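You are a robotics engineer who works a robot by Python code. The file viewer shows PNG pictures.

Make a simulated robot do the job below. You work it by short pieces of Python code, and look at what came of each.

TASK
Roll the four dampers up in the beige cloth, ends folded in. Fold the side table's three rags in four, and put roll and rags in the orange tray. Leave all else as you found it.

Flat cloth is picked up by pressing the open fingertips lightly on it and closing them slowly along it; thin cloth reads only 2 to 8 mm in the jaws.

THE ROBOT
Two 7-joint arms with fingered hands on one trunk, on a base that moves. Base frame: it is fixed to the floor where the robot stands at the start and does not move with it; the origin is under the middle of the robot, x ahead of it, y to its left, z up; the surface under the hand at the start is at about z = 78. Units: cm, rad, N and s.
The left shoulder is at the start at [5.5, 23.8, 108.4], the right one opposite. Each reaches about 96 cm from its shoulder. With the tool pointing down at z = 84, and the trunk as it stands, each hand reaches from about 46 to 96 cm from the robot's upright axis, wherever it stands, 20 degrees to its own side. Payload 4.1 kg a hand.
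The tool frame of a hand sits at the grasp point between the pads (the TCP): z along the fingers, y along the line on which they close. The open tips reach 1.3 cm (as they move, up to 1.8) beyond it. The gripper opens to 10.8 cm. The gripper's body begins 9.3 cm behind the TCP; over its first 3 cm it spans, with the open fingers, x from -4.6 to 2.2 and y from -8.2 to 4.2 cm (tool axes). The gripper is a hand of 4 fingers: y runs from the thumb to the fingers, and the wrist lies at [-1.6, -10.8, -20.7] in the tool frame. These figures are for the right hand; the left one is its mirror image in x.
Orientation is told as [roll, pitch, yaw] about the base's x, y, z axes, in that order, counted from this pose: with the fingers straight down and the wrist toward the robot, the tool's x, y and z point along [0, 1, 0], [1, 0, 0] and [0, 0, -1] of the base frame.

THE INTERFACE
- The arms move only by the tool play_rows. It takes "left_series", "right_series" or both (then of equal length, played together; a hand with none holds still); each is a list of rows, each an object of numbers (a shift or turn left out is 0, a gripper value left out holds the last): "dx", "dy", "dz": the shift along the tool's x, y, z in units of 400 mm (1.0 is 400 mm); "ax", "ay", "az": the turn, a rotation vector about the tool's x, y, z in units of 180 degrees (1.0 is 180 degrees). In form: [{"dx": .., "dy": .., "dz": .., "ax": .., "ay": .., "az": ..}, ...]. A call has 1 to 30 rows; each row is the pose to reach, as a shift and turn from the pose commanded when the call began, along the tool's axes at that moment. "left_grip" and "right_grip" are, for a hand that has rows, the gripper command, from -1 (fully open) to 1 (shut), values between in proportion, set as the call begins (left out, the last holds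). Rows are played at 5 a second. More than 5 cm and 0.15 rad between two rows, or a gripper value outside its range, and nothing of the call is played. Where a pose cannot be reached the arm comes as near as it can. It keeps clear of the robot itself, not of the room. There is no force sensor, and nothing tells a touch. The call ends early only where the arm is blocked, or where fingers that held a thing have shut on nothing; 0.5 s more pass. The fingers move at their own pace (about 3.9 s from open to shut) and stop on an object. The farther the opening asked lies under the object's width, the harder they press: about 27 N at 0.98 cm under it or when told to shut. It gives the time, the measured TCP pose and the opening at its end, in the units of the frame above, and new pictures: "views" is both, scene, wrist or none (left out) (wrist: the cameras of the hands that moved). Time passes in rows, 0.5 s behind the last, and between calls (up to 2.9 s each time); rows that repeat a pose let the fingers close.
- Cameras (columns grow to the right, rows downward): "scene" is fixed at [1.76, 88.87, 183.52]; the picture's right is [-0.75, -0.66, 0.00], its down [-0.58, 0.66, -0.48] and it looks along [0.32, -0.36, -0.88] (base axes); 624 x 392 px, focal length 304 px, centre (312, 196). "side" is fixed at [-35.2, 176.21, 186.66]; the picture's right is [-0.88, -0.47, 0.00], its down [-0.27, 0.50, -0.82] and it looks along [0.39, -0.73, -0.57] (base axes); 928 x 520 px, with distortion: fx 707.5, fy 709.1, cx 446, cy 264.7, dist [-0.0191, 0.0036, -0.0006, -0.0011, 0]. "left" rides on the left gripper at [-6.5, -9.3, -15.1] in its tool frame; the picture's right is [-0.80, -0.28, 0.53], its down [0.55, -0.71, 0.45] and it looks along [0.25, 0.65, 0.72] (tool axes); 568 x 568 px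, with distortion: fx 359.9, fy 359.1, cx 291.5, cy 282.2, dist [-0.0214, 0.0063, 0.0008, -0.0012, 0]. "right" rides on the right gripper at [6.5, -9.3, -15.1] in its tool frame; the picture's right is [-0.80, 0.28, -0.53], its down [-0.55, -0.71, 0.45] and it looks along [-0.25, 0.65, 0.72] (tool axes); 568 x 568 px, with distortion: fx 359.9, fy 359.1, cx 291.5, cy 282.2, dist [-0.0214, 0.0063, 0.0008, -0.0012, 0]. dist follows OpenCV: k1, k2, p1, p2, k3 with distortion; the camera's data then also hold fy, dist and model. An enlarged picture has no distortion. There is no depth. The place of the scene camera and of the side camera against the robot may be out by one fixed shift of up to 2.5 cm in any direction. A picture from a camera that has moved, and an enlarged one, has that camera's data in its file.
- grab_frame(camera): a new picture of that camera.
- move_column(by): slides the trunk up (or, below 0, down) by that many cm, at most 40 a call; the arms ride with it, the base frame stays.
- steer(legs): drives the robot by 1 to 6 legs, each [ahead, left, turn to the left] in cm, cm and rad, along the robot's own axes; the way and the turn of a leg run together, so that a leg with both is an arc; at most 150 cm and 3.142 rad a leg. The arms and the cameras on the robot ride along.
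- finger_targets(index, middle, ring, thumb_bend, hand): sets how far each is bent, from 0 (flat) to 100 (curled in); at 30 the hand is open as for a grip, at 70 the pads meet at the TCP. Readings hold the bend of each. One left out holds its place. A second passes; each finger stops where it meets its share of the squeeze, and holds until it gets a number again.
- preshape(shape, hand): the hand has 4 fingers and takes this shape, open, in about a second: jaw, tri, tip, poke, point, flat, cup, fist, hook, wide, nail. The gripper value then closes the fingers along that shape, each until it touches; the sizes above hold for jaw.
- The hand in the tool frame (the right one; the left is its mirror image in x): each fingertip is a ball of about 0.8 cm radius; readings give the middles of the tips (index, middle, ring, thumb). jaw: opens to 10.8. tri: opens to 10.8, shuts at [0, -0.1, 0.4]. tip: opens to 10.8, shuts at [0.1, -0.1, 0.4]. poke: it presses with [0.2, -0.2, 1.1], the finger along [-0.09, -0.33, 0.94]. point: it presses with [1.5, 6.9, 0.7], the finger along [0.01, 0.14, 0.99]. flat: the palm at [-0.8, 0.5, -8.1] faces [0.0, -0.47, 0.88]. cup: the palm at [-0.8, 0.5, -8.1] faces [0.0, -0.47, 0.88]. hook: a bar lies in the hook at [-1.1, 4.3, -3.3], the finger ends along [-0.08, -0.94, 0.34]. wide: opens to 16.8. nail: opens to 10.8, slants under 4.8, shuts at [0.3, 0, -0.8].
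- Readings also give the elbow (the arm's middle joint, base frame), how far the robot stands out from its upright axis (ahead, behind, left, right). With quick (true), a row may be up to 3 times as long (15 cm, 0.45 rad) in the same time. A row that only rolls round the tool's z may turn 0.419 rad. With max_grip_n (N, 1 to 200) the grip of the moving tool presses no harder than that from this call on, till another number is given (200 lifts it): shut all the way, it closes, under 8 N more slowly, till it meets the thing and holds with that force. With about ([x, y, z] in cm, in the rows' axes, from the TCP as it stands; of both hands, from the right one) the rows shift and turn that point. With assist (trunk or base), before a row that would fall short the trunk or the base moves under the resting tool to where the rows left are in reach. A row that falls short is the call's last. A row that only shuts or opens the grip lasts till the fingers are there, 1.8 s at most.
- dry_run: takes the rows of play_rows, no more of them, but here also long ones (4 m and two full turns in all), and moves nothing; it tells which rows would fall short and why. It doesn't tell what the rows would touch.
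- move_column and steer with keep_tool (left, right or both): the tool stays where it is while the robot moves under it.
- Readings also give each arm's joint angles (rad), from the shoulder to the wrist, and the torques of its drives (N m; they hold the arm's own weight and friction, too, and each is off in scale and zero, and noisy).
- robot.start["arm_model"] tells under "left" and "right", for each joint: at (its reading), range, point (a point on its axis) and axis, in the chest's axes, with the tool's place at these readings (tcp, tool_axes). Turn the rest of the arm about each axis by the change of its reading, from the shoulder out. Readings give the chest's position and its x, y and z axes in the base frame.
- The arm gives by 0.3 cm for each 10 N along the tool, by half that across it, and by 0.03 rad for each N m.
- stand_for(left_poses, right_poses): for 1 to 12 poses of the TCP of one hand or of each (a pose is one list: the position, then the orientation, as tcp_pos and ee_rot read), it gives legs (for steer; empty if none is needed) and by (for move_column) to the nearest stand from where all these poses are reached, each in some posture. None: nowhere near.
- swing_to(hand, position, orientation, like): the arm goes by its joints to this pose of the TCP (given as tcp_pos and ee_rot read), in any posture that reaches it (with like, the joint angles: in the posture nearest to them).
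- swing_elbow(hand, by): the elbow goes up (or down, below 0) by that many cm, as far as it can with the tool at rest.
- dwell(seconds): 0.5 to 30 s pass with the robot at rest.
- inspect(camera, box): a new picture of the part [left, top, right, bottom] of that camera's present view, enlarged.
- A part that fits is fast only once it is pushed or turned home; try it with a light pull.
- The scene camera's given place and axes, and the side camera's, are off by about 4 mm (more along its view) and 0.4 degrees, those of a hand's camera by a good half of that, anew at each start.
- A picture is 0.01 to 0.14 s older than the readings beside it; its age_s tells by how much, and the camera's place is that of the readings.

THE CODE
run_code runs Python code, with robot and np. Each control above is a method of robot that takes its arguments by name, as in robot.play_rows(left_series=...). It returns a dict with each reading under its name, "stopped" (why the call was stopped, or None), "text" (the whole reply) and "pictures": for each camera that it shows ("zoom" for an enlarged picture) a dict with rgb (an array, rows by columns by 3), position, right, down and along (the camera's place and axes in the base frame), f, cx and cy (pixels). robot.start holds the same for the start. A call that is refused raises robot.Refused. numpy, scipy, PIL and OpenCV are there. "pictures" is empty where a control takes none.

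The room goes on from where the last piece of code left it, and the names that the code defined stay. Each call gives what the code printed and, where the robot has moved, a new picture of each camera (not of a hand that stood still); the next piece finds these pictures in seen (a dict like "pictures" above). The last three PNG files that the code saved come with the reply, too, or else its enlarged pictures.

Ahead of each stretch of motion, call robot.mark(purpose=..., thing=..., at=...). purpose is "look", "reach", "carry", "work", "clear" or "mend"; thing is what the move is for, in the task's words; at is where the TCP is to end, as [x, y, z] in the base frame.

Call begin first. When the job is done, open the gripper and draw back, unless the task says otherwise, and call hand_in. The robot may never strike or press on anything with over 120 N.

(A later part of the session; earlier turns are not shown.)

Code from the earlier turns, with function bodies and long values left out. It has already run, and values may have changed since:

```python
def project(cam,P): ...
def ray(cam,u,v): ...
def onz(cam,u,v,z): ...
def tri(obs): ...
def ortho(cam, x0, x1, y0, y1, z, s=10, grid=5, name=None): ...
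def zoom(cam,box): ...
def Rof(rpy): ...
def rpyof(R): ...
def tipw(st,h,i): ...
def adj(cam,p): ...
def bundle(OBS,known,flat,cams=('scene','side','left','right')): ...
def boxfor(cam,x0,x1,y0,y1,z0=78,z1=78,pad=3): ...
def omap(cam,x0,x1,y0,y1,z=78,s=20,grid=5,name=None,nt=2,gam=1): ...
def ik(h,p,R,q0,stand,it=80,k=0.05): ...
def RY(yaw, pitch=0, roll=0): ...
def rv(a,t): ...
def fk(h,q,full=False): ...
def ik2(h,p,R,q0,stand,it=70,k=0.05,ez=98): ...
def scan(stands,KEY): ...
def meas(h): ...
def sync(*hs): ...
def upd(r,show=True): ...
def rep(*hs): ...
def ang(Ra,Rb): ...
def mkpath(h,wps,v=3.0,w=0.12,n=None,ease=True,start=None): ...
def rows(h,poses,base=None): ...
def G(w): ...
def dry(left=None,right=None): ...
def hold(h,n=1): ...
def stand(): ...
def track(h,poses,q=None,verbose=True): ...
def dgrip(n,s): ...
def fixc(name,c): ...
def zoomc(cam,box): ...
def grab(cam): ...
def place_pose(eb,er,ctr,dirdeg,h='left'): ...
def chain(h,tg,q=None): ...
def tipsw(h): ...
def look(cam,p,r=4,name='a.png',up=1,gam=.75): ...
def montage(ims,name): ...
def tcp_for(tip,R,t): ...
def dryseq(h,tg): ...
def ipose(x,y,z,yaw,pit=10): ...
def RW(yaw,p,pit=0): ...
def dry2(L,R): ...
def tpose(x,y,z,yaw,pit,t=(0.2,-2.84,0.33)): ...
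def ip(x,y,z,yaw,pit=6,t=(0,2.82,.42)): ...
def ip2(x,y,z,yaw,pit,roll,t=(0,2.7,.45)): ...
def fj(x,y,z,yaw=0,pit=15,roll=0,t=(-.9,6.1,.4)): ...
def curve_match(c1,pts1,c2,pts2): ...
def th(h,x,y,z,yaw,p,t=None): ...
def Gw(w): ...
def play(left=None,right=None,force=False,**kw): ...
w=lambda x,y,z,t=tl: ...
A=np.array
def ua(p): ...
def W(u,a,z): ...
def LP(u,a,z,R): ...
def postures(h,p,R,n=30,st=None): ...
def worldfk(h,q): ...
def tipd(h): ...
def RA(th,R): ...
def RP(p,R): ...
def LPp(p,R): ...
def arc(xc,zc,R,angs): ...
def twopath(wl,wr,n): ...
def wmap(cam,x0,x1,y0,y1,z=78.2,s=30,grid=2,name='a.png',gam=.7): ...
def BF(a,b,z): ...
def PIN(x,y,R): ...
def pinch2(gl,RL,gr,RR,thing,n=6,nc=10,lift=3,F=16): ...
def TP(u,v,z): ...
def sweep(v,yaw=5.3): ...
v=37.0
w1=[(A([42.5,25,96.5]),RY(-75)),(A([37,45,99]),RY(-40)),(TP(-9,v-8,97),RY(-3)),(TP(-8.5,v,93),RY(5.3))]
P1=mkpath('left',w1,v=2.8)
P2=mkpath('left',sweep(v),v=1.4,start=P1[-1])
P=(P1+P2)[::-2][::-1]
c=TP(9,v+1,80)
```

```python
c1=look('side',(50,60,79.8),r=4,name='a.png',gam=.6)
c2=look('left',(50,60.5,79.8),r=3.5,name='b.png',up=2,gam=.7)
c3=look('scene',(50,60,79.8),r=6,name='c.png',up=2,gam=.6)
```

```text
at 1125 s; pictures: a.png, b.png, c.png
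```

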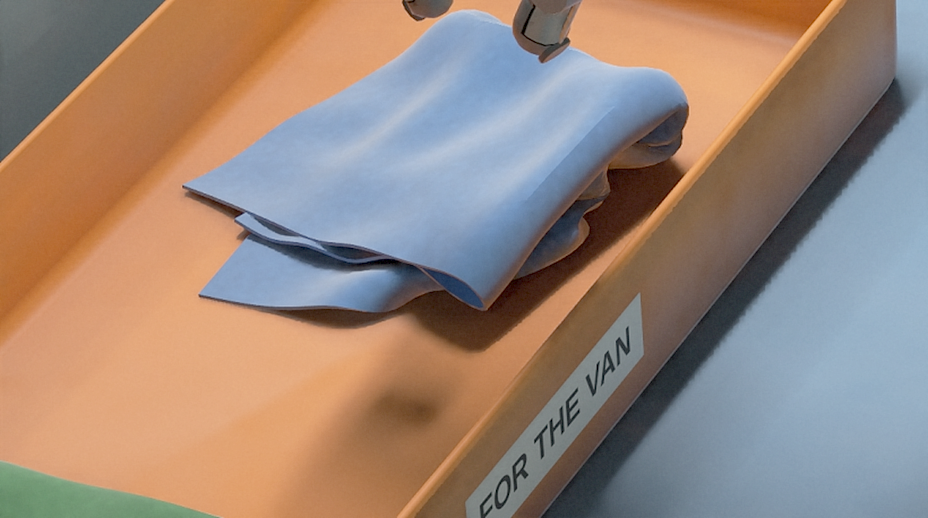

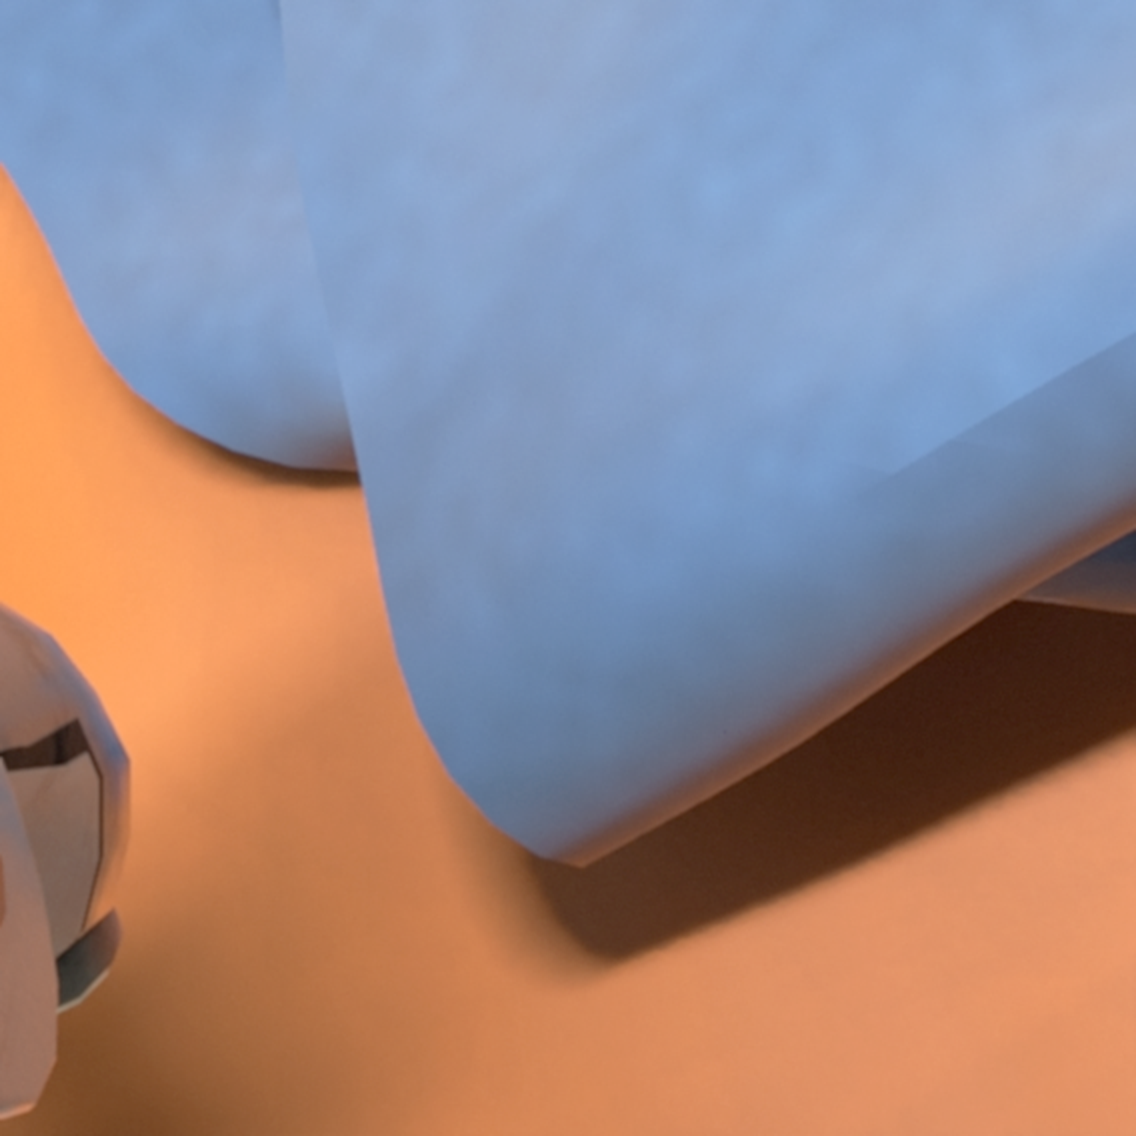

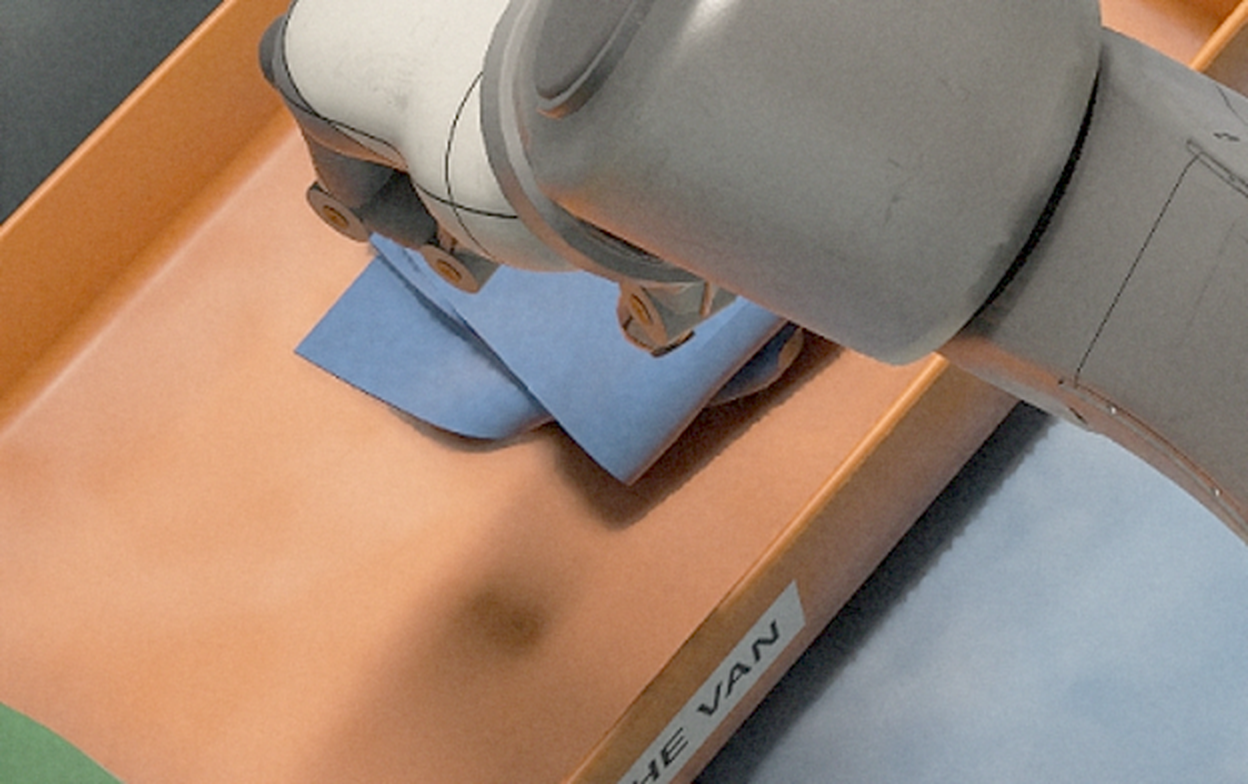

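```python
print(tri([(c1,485,309),(c2,575/2,863/2),(c3,627/2,484/2)]))
print('meet',tri([(c1,418,268),(c2,355/2,440/2),(c3,548/2,415/2)]))
print('3rd corner',tri([(c1,199,295),(c3,295/2,351/2)]))
print('bunch',onz(c2,1018/2,598/2,79),onz(c2,1130/2,610/2,79),onz(c2,355/2,470/2,79))
print('tube',onz(c2,1130/2,528/2,80.2))
```

```text
(array([48.59, 61.37, 79.47]), array([0.  , 0.06, 0.06]))
meet (array([51.16, 61.37, 80.12]), array([0.1 , 0.17, 0.15]))
3rd corner (array([57.74, 63.88, 78.39]), array([0.01, 0.01]))
bunch [48.82 58.26 79.  ] [48.44 57.71 79.  ] [51.7  61.72 79.  ]
tube [48.42 57.33 80.2 ]
at 1125 s; pictures: none, as the robot has not moved
```

```python
RL=RY(2,-10);gl=A([49.05,60.1,79.8])
robot.mark(purpose='mend',thing="blue rag's top leg (to refold it)",at=list(gl))
play(mkpath('left',[(gl+[0,0,3],RL),(gl,RL)],n=11),None);print(tipsw('left'))
look('left',gl,r=5,name='b.png',gam=.7)
play(hold('left',10),None,left_grip=1,max_grip_n=7);print(tipd('left'))
play(hold('left',2)+mkpath('left',[(gl+[0,0,3.5],RL)],n=5),None,left_grip=1,max_grip_n=14);print(tipd('left'))
look('side',gl+[3,-2,1],r=6,name='a.png',gam=.6);look('left',gl+[0,-2,2],r=7,name='c.png',gam=.7)
```

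```text
[array([51.05, 60.14, 79.97]), array([47.13, 60.08, 79.4 ])]
1.75
1.52
at 1133 s; pictures: scene, left, side, b.png, a.png, c.png
```

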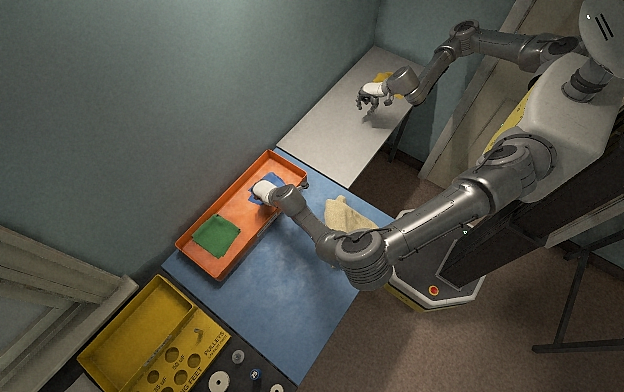

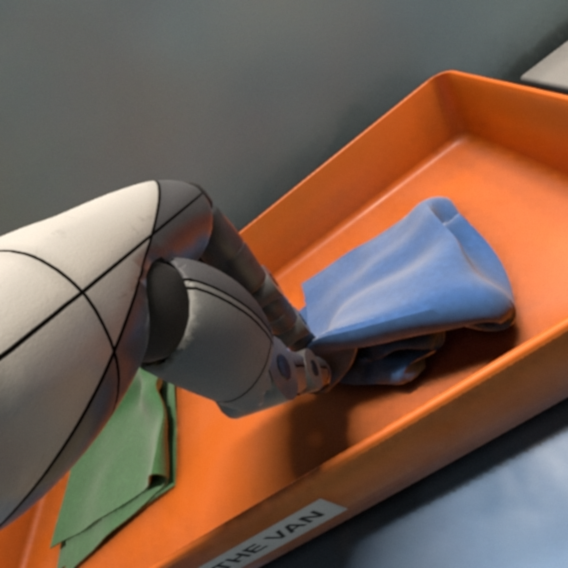

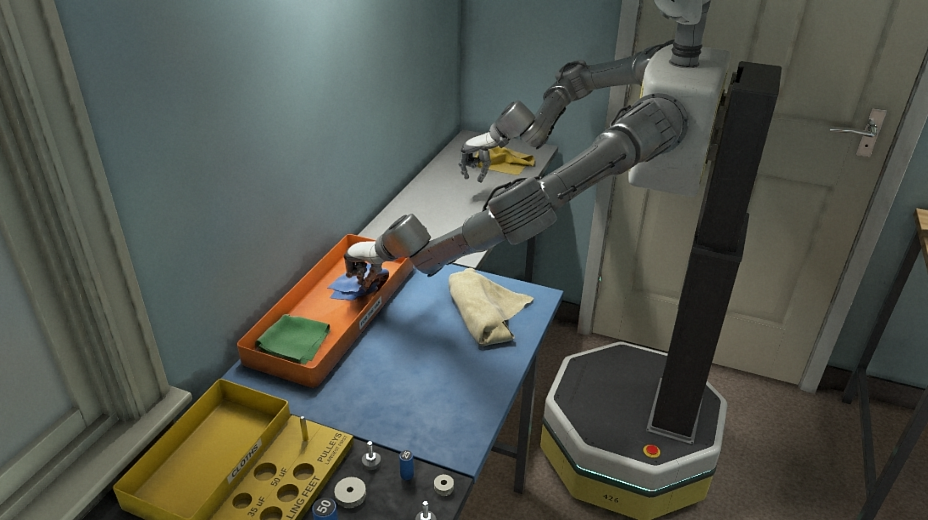

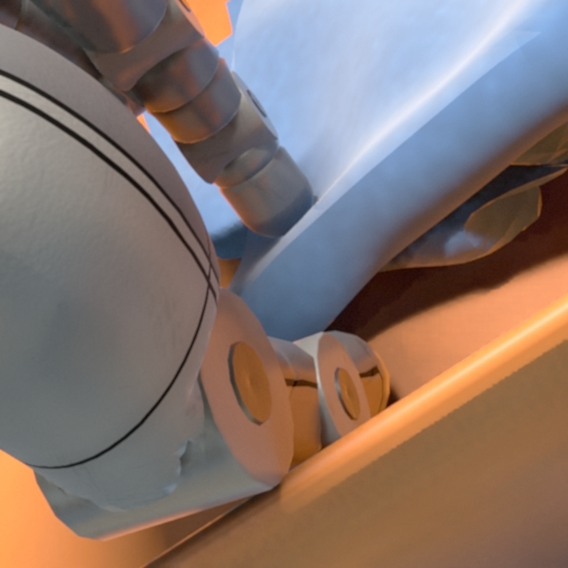

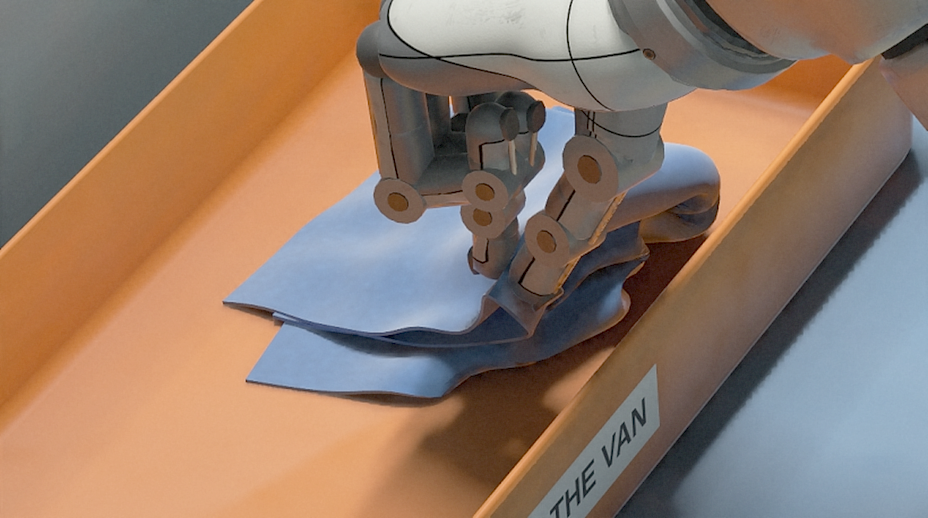

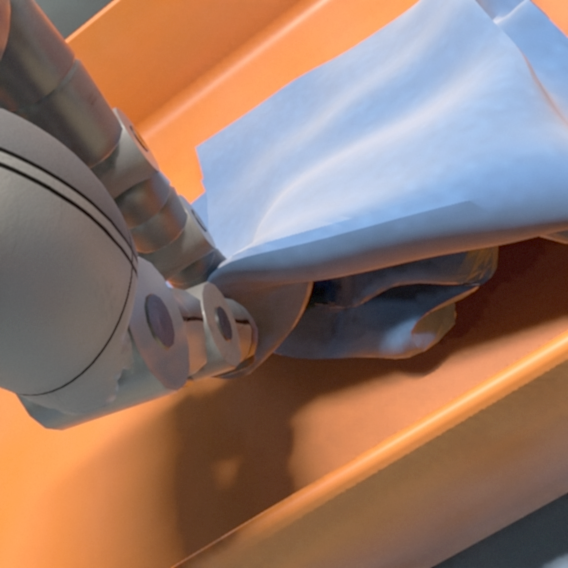

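```python
robot.mark(purpose='mend',thing="blue rag (lift it out to refold)",at=[46,34,109])
P=mkpath('left',[(A([50,57,94]),RY(2,-5)),(A([51,53,107]),RY(2,0)),(A([49.5,45,114]),RY(2,5)),(A([46,34,110]),RY(2,5))],v=2.4)
print(len(P));play(P,None);print(tipd('left'));rep('left')
c=A([46,30,95])
c1=look('side',c,r=17,name='a.png');c2=look('scene',c,r=20,name='b.png',up=2)
```

```text
24
1.52
left [ 46.05  33.93 110.07] cmd [ 46.  34. 110.] rpy [-0.11  4.98  2.01] w 0.0 elb [13.5, 59.2, 140.4] 
   tips [[-0.21, 0.4, 0.48], [0.86, -0.35, -6.26], [2.68, -0.38, -7.11], [-0.09, -1.11, 0.42]] 
   q [1.88, 1.302, -1.859, 2.206, 1.208, -0.993, 1.393] tq [17.96, 2.57, 7.24, -2.75, -1.85, 0.2, 0.03]
at 1139 s; pictures: scene, left, side, a.png, b.png
```

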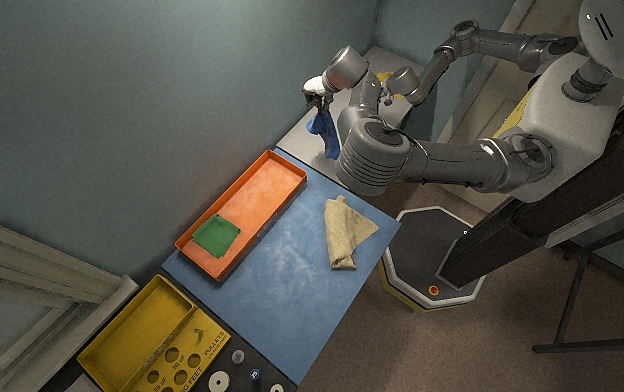

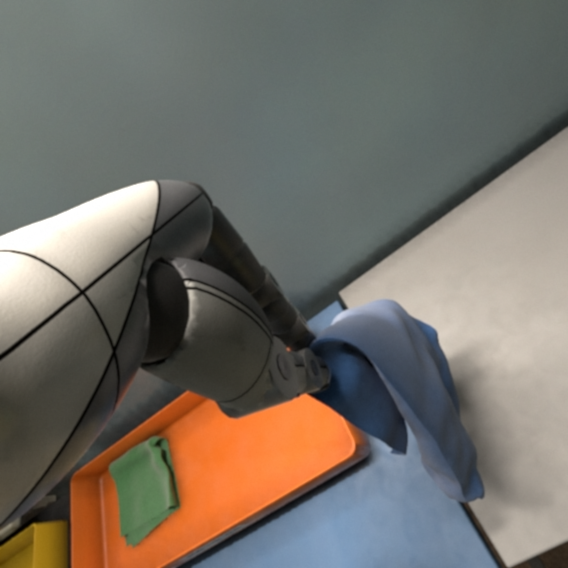

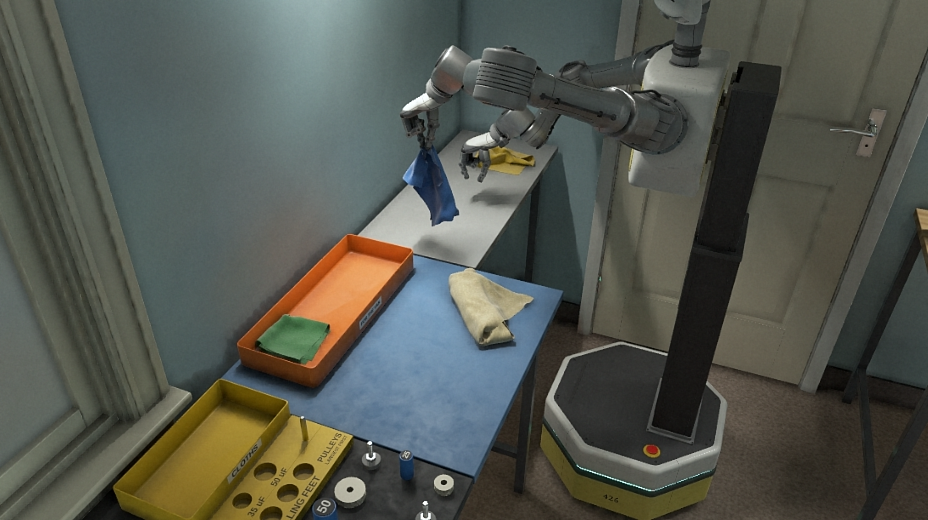

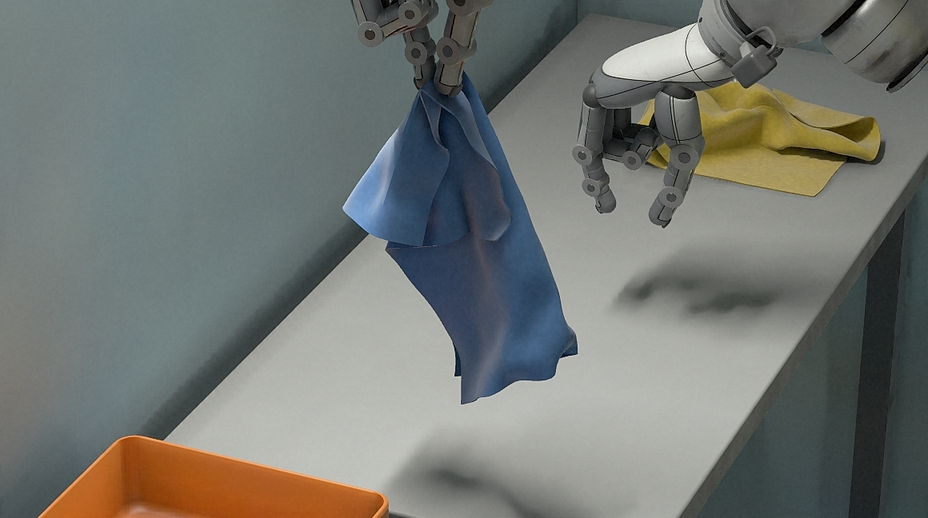

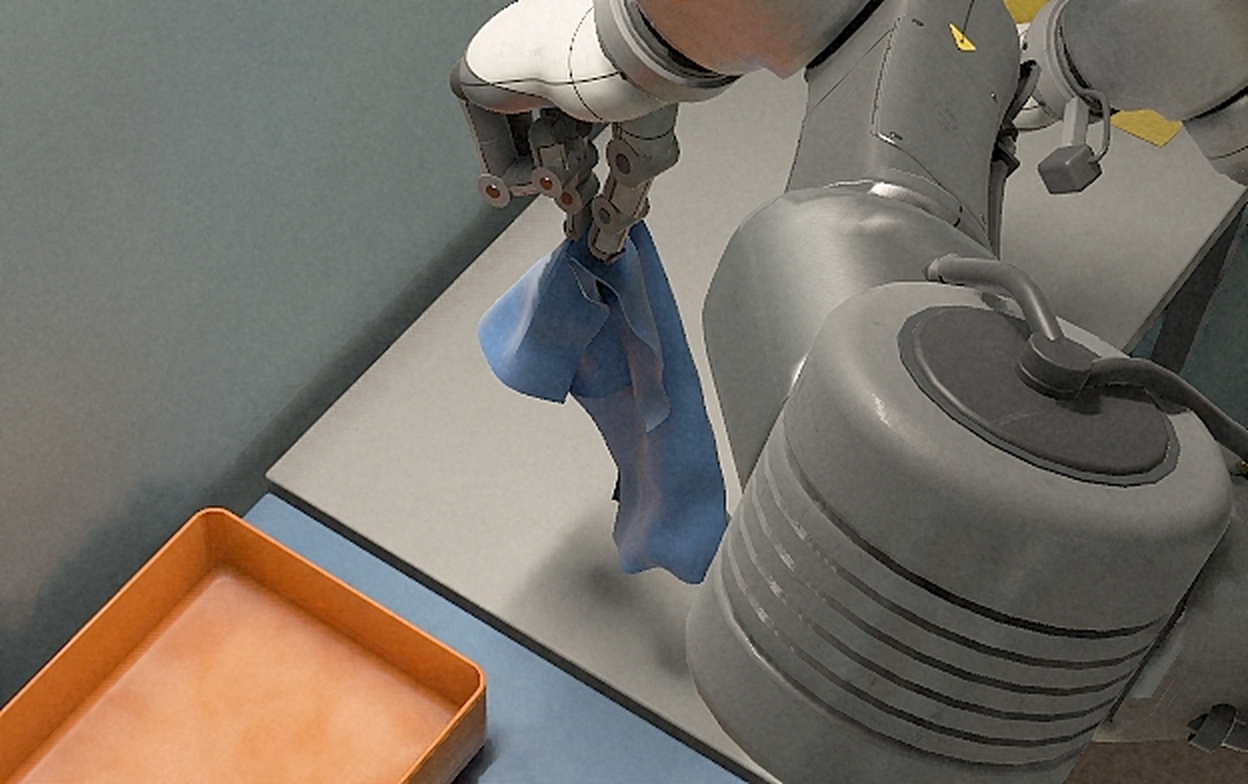

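```python
c1=look('side',(41,31,87),r=7,name='a.png',gam=.6)
c2=look('left',(41,31,87),r=9,name='b.png',up=2,gam=.65)
c3=look('scene',(42,32,87),r=8,name='c.png',up=2,gam=.6)
```

```text
at 1141 s; pictures: a.png, b.png, c.png
```

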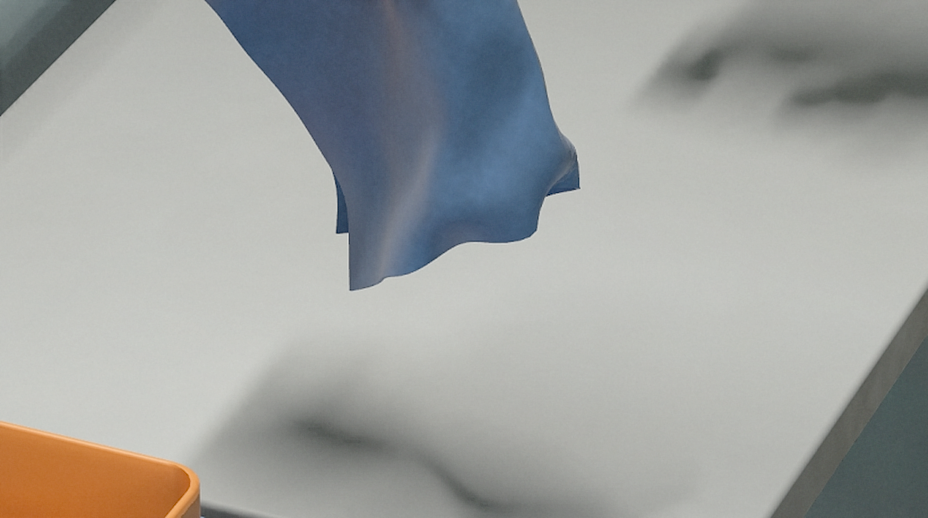

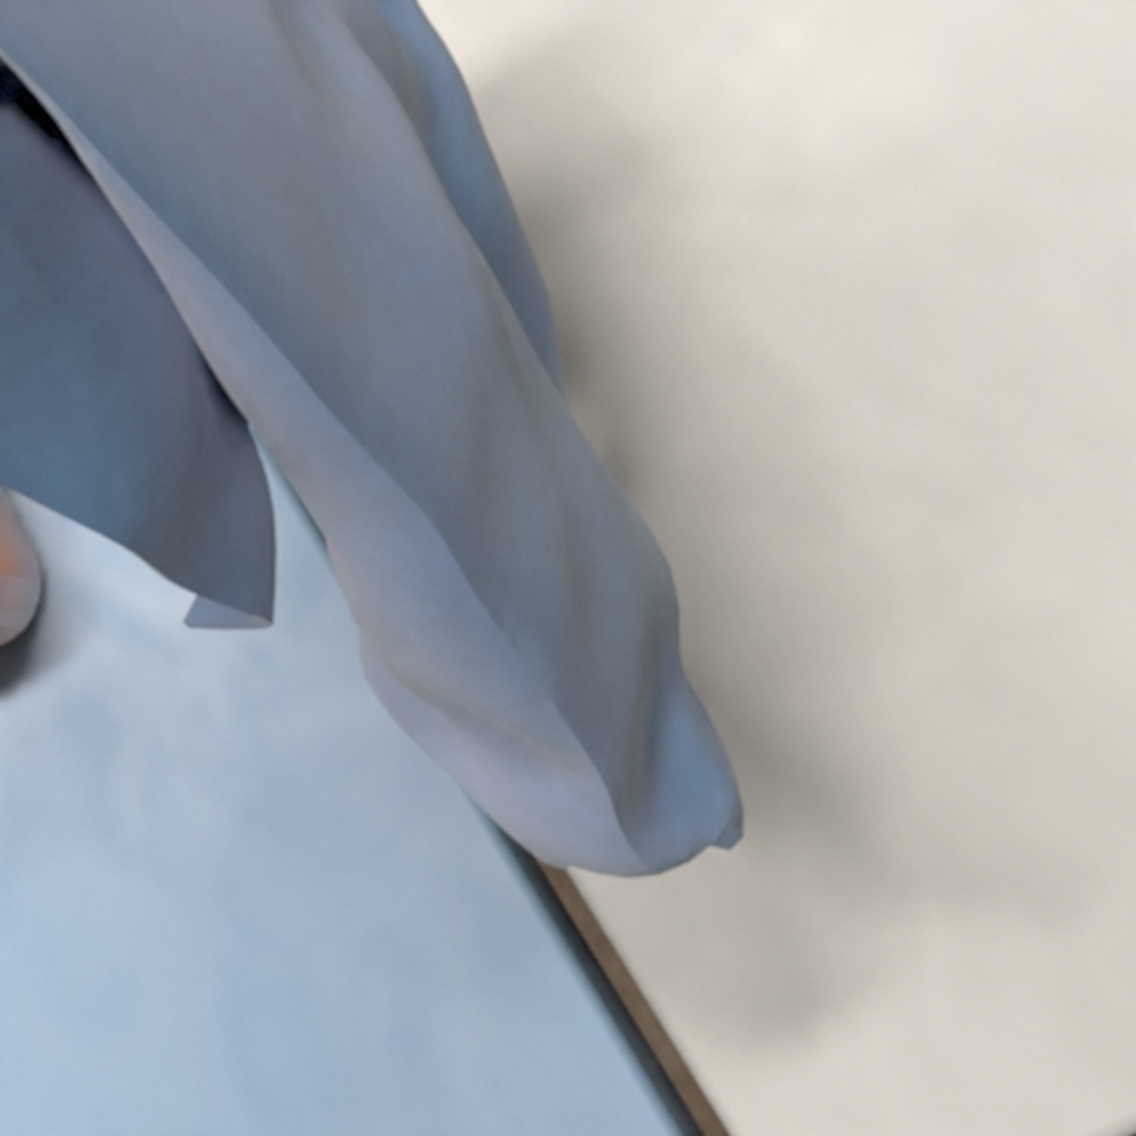

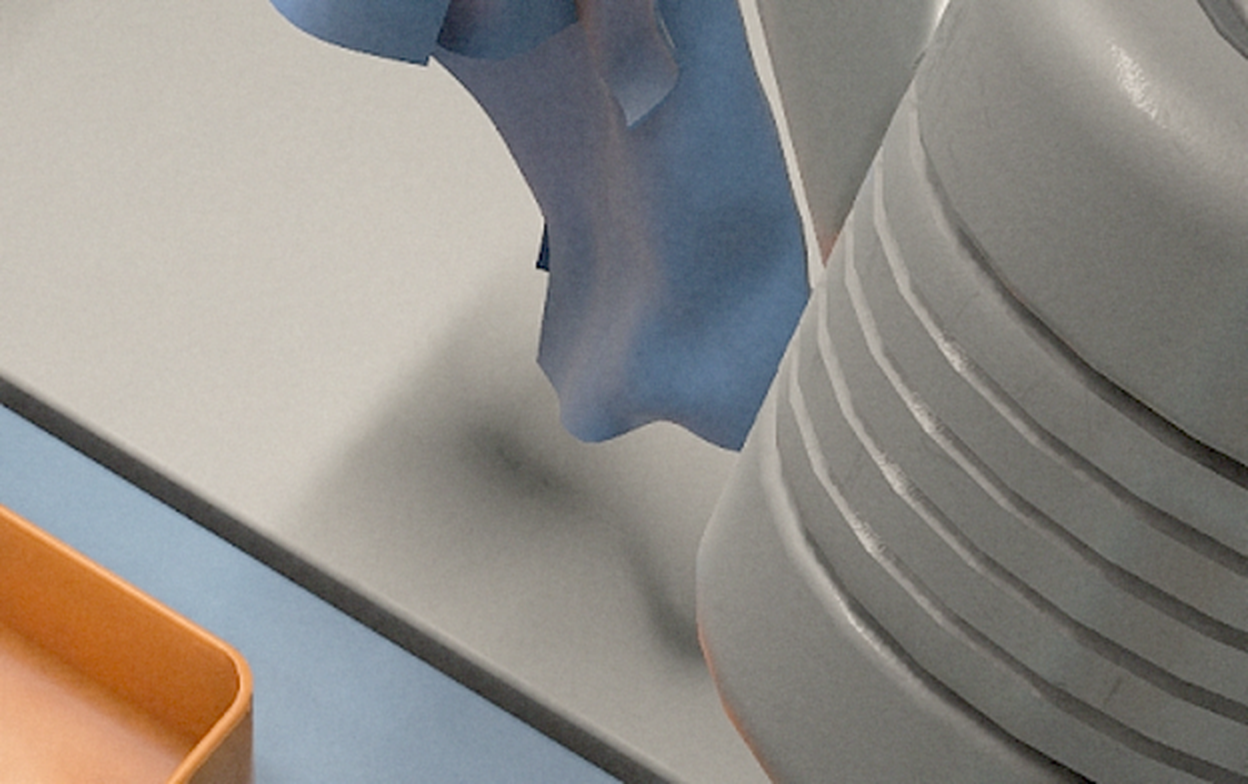

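```python
print('A',tri([(c1,350,290),(c3,538/2,362/2)]))
print('B',tri([(c1,337,233),(c3,537/2,268/2)]))
print('tip',tri([(c1,579,188),(c2,735/2,848/2)]))
print('side/scene');curve_match(c1,[(385,278),(415,272),(465,243),(520,241)],c3,[(538/2,362/2),(560/2,400/2),(570/2,430/2),(592/2,443/2),(630/2,432/2),(660/2,420/2),(700/2,435/2),(740/2,450/2)])
print('side/left');curve_match(c1,[(520,241),(537,232),(545,197),(560,192)],c2,[(500/2,825/2),(560/2,866/2),(640/2,877/2),(680/2,866/2),(712/2,846/2),(735/2,848/2)])
print('ridge');curve_match(c1,[(577,155),(556,125),(545,70),(520,0)],c2,[(742/2,820/2),(700/2,850/2),(640/2,865/2),(605/2,780/2),(555/2,700/2),(430/2,530/2),(250/2,420/2)])
```

```text
A (array([45.43, 31.36, 84.94]), array([0.01, 0.01]))
B (array([46.8 , 29.83, 86.01]), array([0.02, 0.02]))
tip (array([37.03, 30.55, 90.87]), array([0.11, 0.11]))
side/scene
[42.85 33.54 87.32] [0. 0.]
[41.39 34.09 88.26] [0.01 0.01]
[40.01 33.26 89.35] [0.03 0.03]
[38.07 33.06 89.87] [0.04 0.04]
side/left
[37.94 33.23 89.99] [0. 0.]
[37.51 32.88 90.27] [0.01 0.01]
[37.4  32.53 91.45] [0. 0.]
[37.14 32.   91.44] [0.01 0.01]
ridge
[37.1  30.86 92.27] [0.01 0.01]
[37.63 31.34 93.49] [0. 0.]
[38.22 31.05 95.24] [0. 0.]
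[39.23 30.87 97.47] [0.03 0.03]
at 1141 s; pictures: none, as the robot has not moved
```

```python
robot.mark(purpose='mend',thing="blue rag (lay it out doubled)",at=[46,34,83])
R2=RY(2,5)
P=mkpath('left',[(A([51,22,107.5]),R2),(A([52,16.5,104]),R2),(A([51.7,19,100]),R2),(A([50,25,92]),RY(2,0)),(A([47.5,31.5,85.5]),RY(2,-8)),(A([45.5,35,83]),RY(2,-12))],v=2.1)
print(len(P));play(P,None);print(tipd('left'))
a=omap('side',34,66,2,42,78.4,s=22,grid=2,name='a.png',nt=2,gam=.8)
wmap('right',34,66,2,38,s=22,name='b.png')
look('left',(48,22,79),r=14,name='c.png',up=2,gam=.7)
```

```text
28
1.37
at 1149 s; pictures: scene, left, side, a.png, b.png, c.png
```

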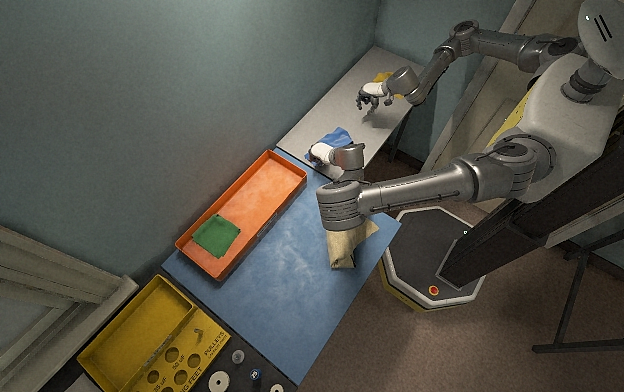

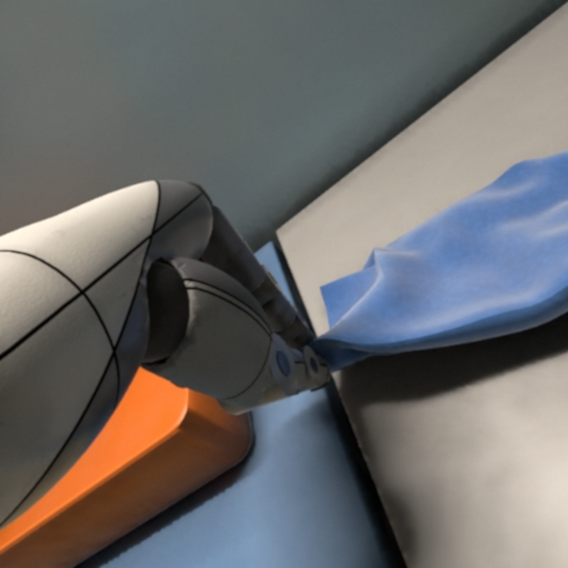

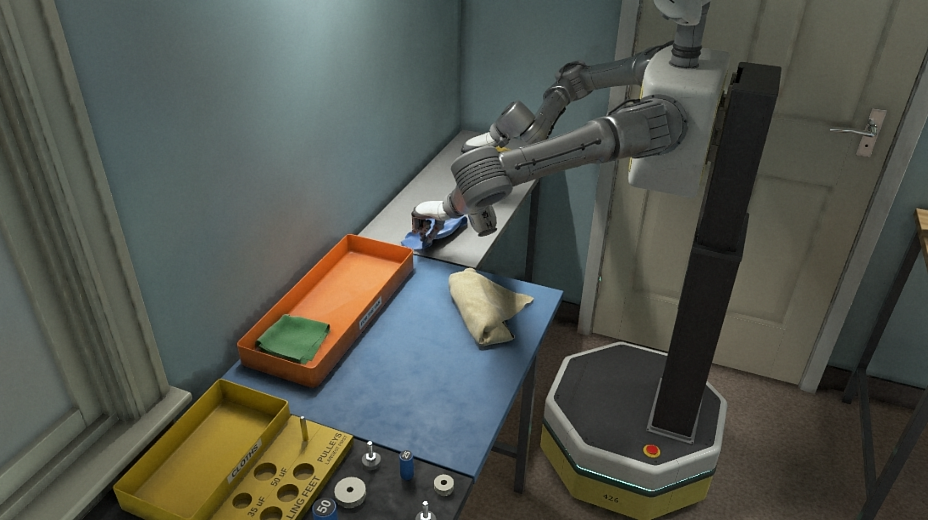

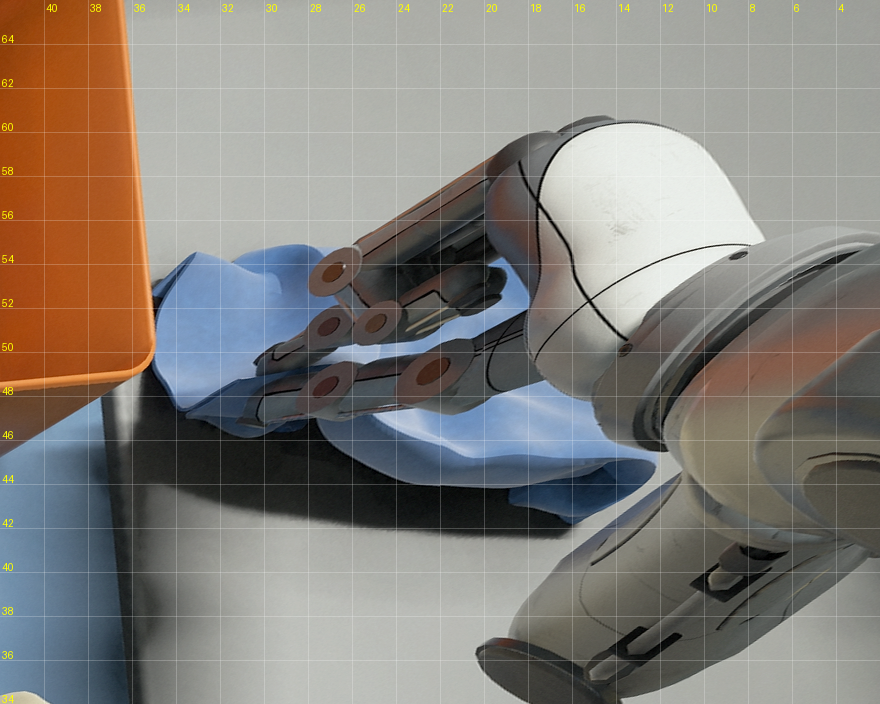

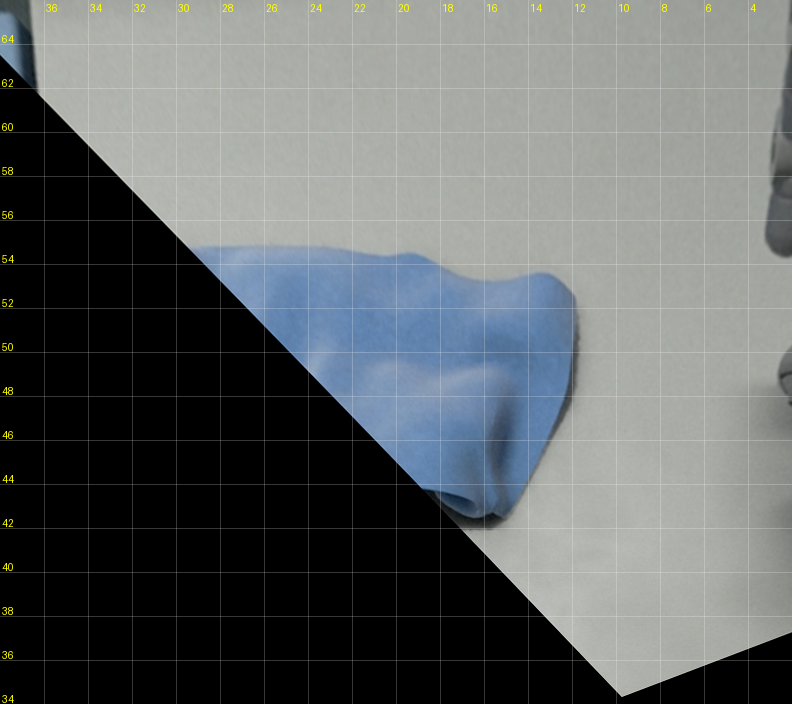

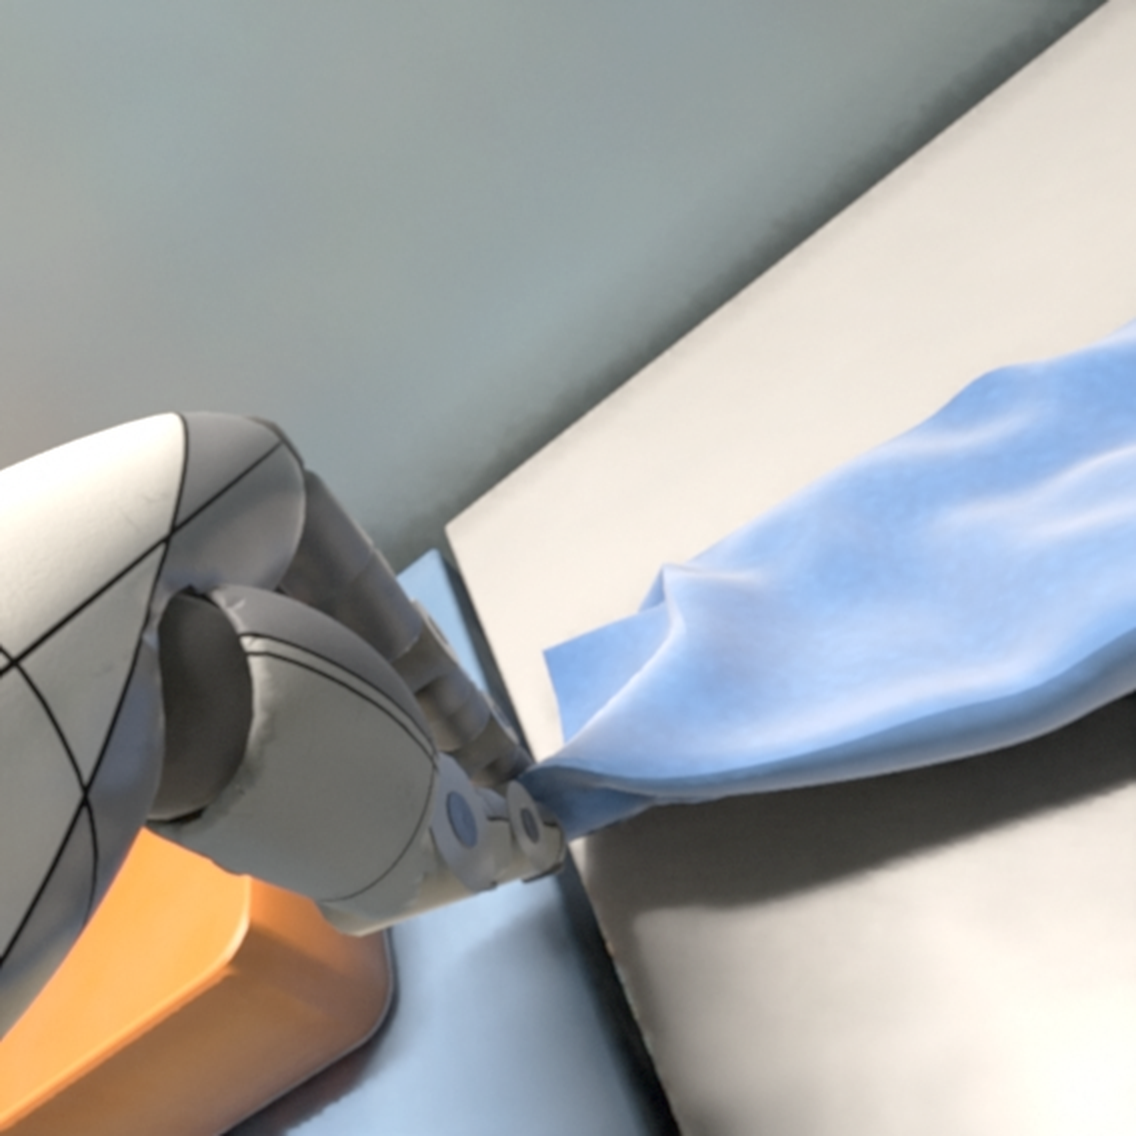

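```python
robot.mark(purpose='mend',thing="blue rag (offer its fold end to the right hand)",at=[47,32,110])
wl=[(A([47,31,93]),RY(10,-3)),(A([48,30,104]),RY(38,0)),(A([47.5,32,110]),RY(62,0))]
Rg=RY(-35,0,62)
wr=[(A([45,6,89.5]),RY(-5,0,15)),(A([42.5,10,92]),RY(-22,0,42)),(A([41.5,15,94]),Rg)]
L,R_=twopath(wl,wr,22);print(dry2(L,R_))
```

```text
every row is in reach
at 1149 s; pictures: scene, side
```

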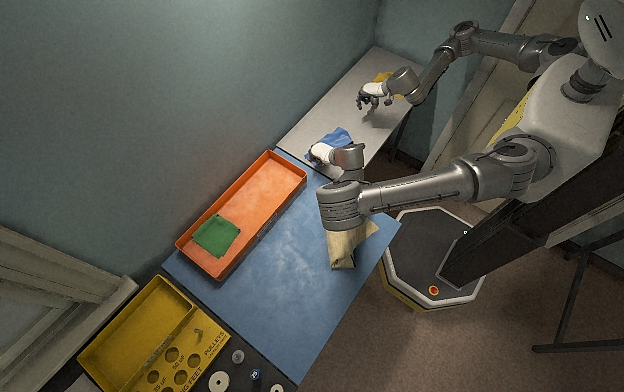

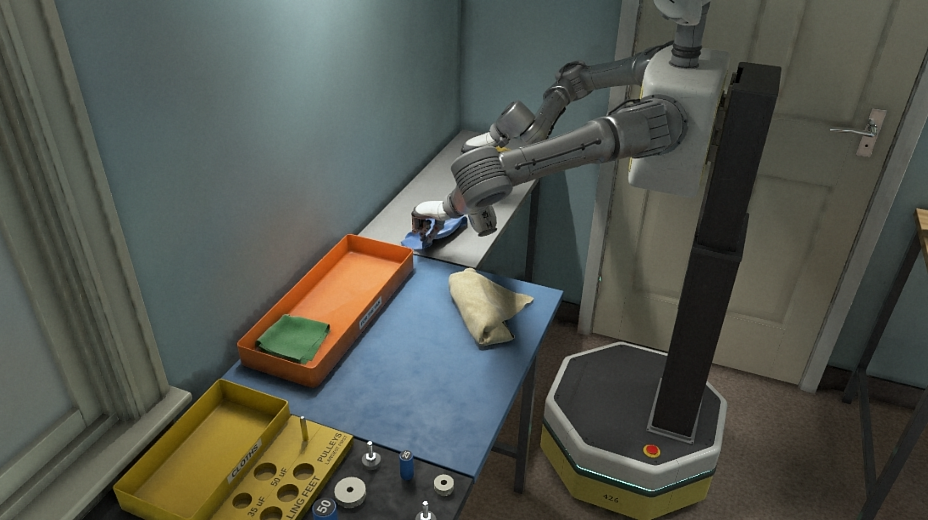

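```python
wr=[(A([45.5,8,90.5]),RY(-7,0,12)),(A([43,11.5,93]),RY(-25,0,38)),(A([41.5,15,94]),Rg)]
L,R_=twopath(wl,wr,22);play(L,R_,rw=4.5);print(tipd('left'));rep()
c=A([46,24,92])
c1=look('side',c,r=12,name='a.png',gam=.65);c2=look('scene',c,r=14,name='b.png',up=2,gam=.65)
```

```text
1.34
left [ 47.52  31.95 110.02] cmd [ 47.5  32.  110. ] rpy [ 0.11  0.   61.88] w 0.0 elb [22.51, 51.1, 139.1] 
   tips [[-0.2, 0.42, 0.41], [0.86, -0.35, -6.26], [2.68, -0.38, -7.11], [-0.15, -0.92, 0.36]] 
   q [1.829, 0.986, -1.703, 2.068, 1.379, -1.689, 2.407] tq [21.46, 4.5, 6.99, -3.44, -1.86, -0.79, 0.03]
right [41.47 14.95 93.99] cmd [41.5 15.  94. ] rpy [ 62.11   0.11 -35.18] w 4.2 elb [18.2, -26.6, 93.3] 
   tips [[-0.06, 2.98, 0.42], [-0.88, -0.37, -5.15], [-2.7, -0.82, -5.98], [-0.32, -3.11, 0.33]] 
   q [0.567, 0.438, -1.258, 2.08, -0.487, -1.45, 2.597] tq [15.03, 2.54, 7.73, 7.75, -1.34, 0.16, -0.33]
at 1158 s; pictures: scene, right, left, side, a.png, b.png
```

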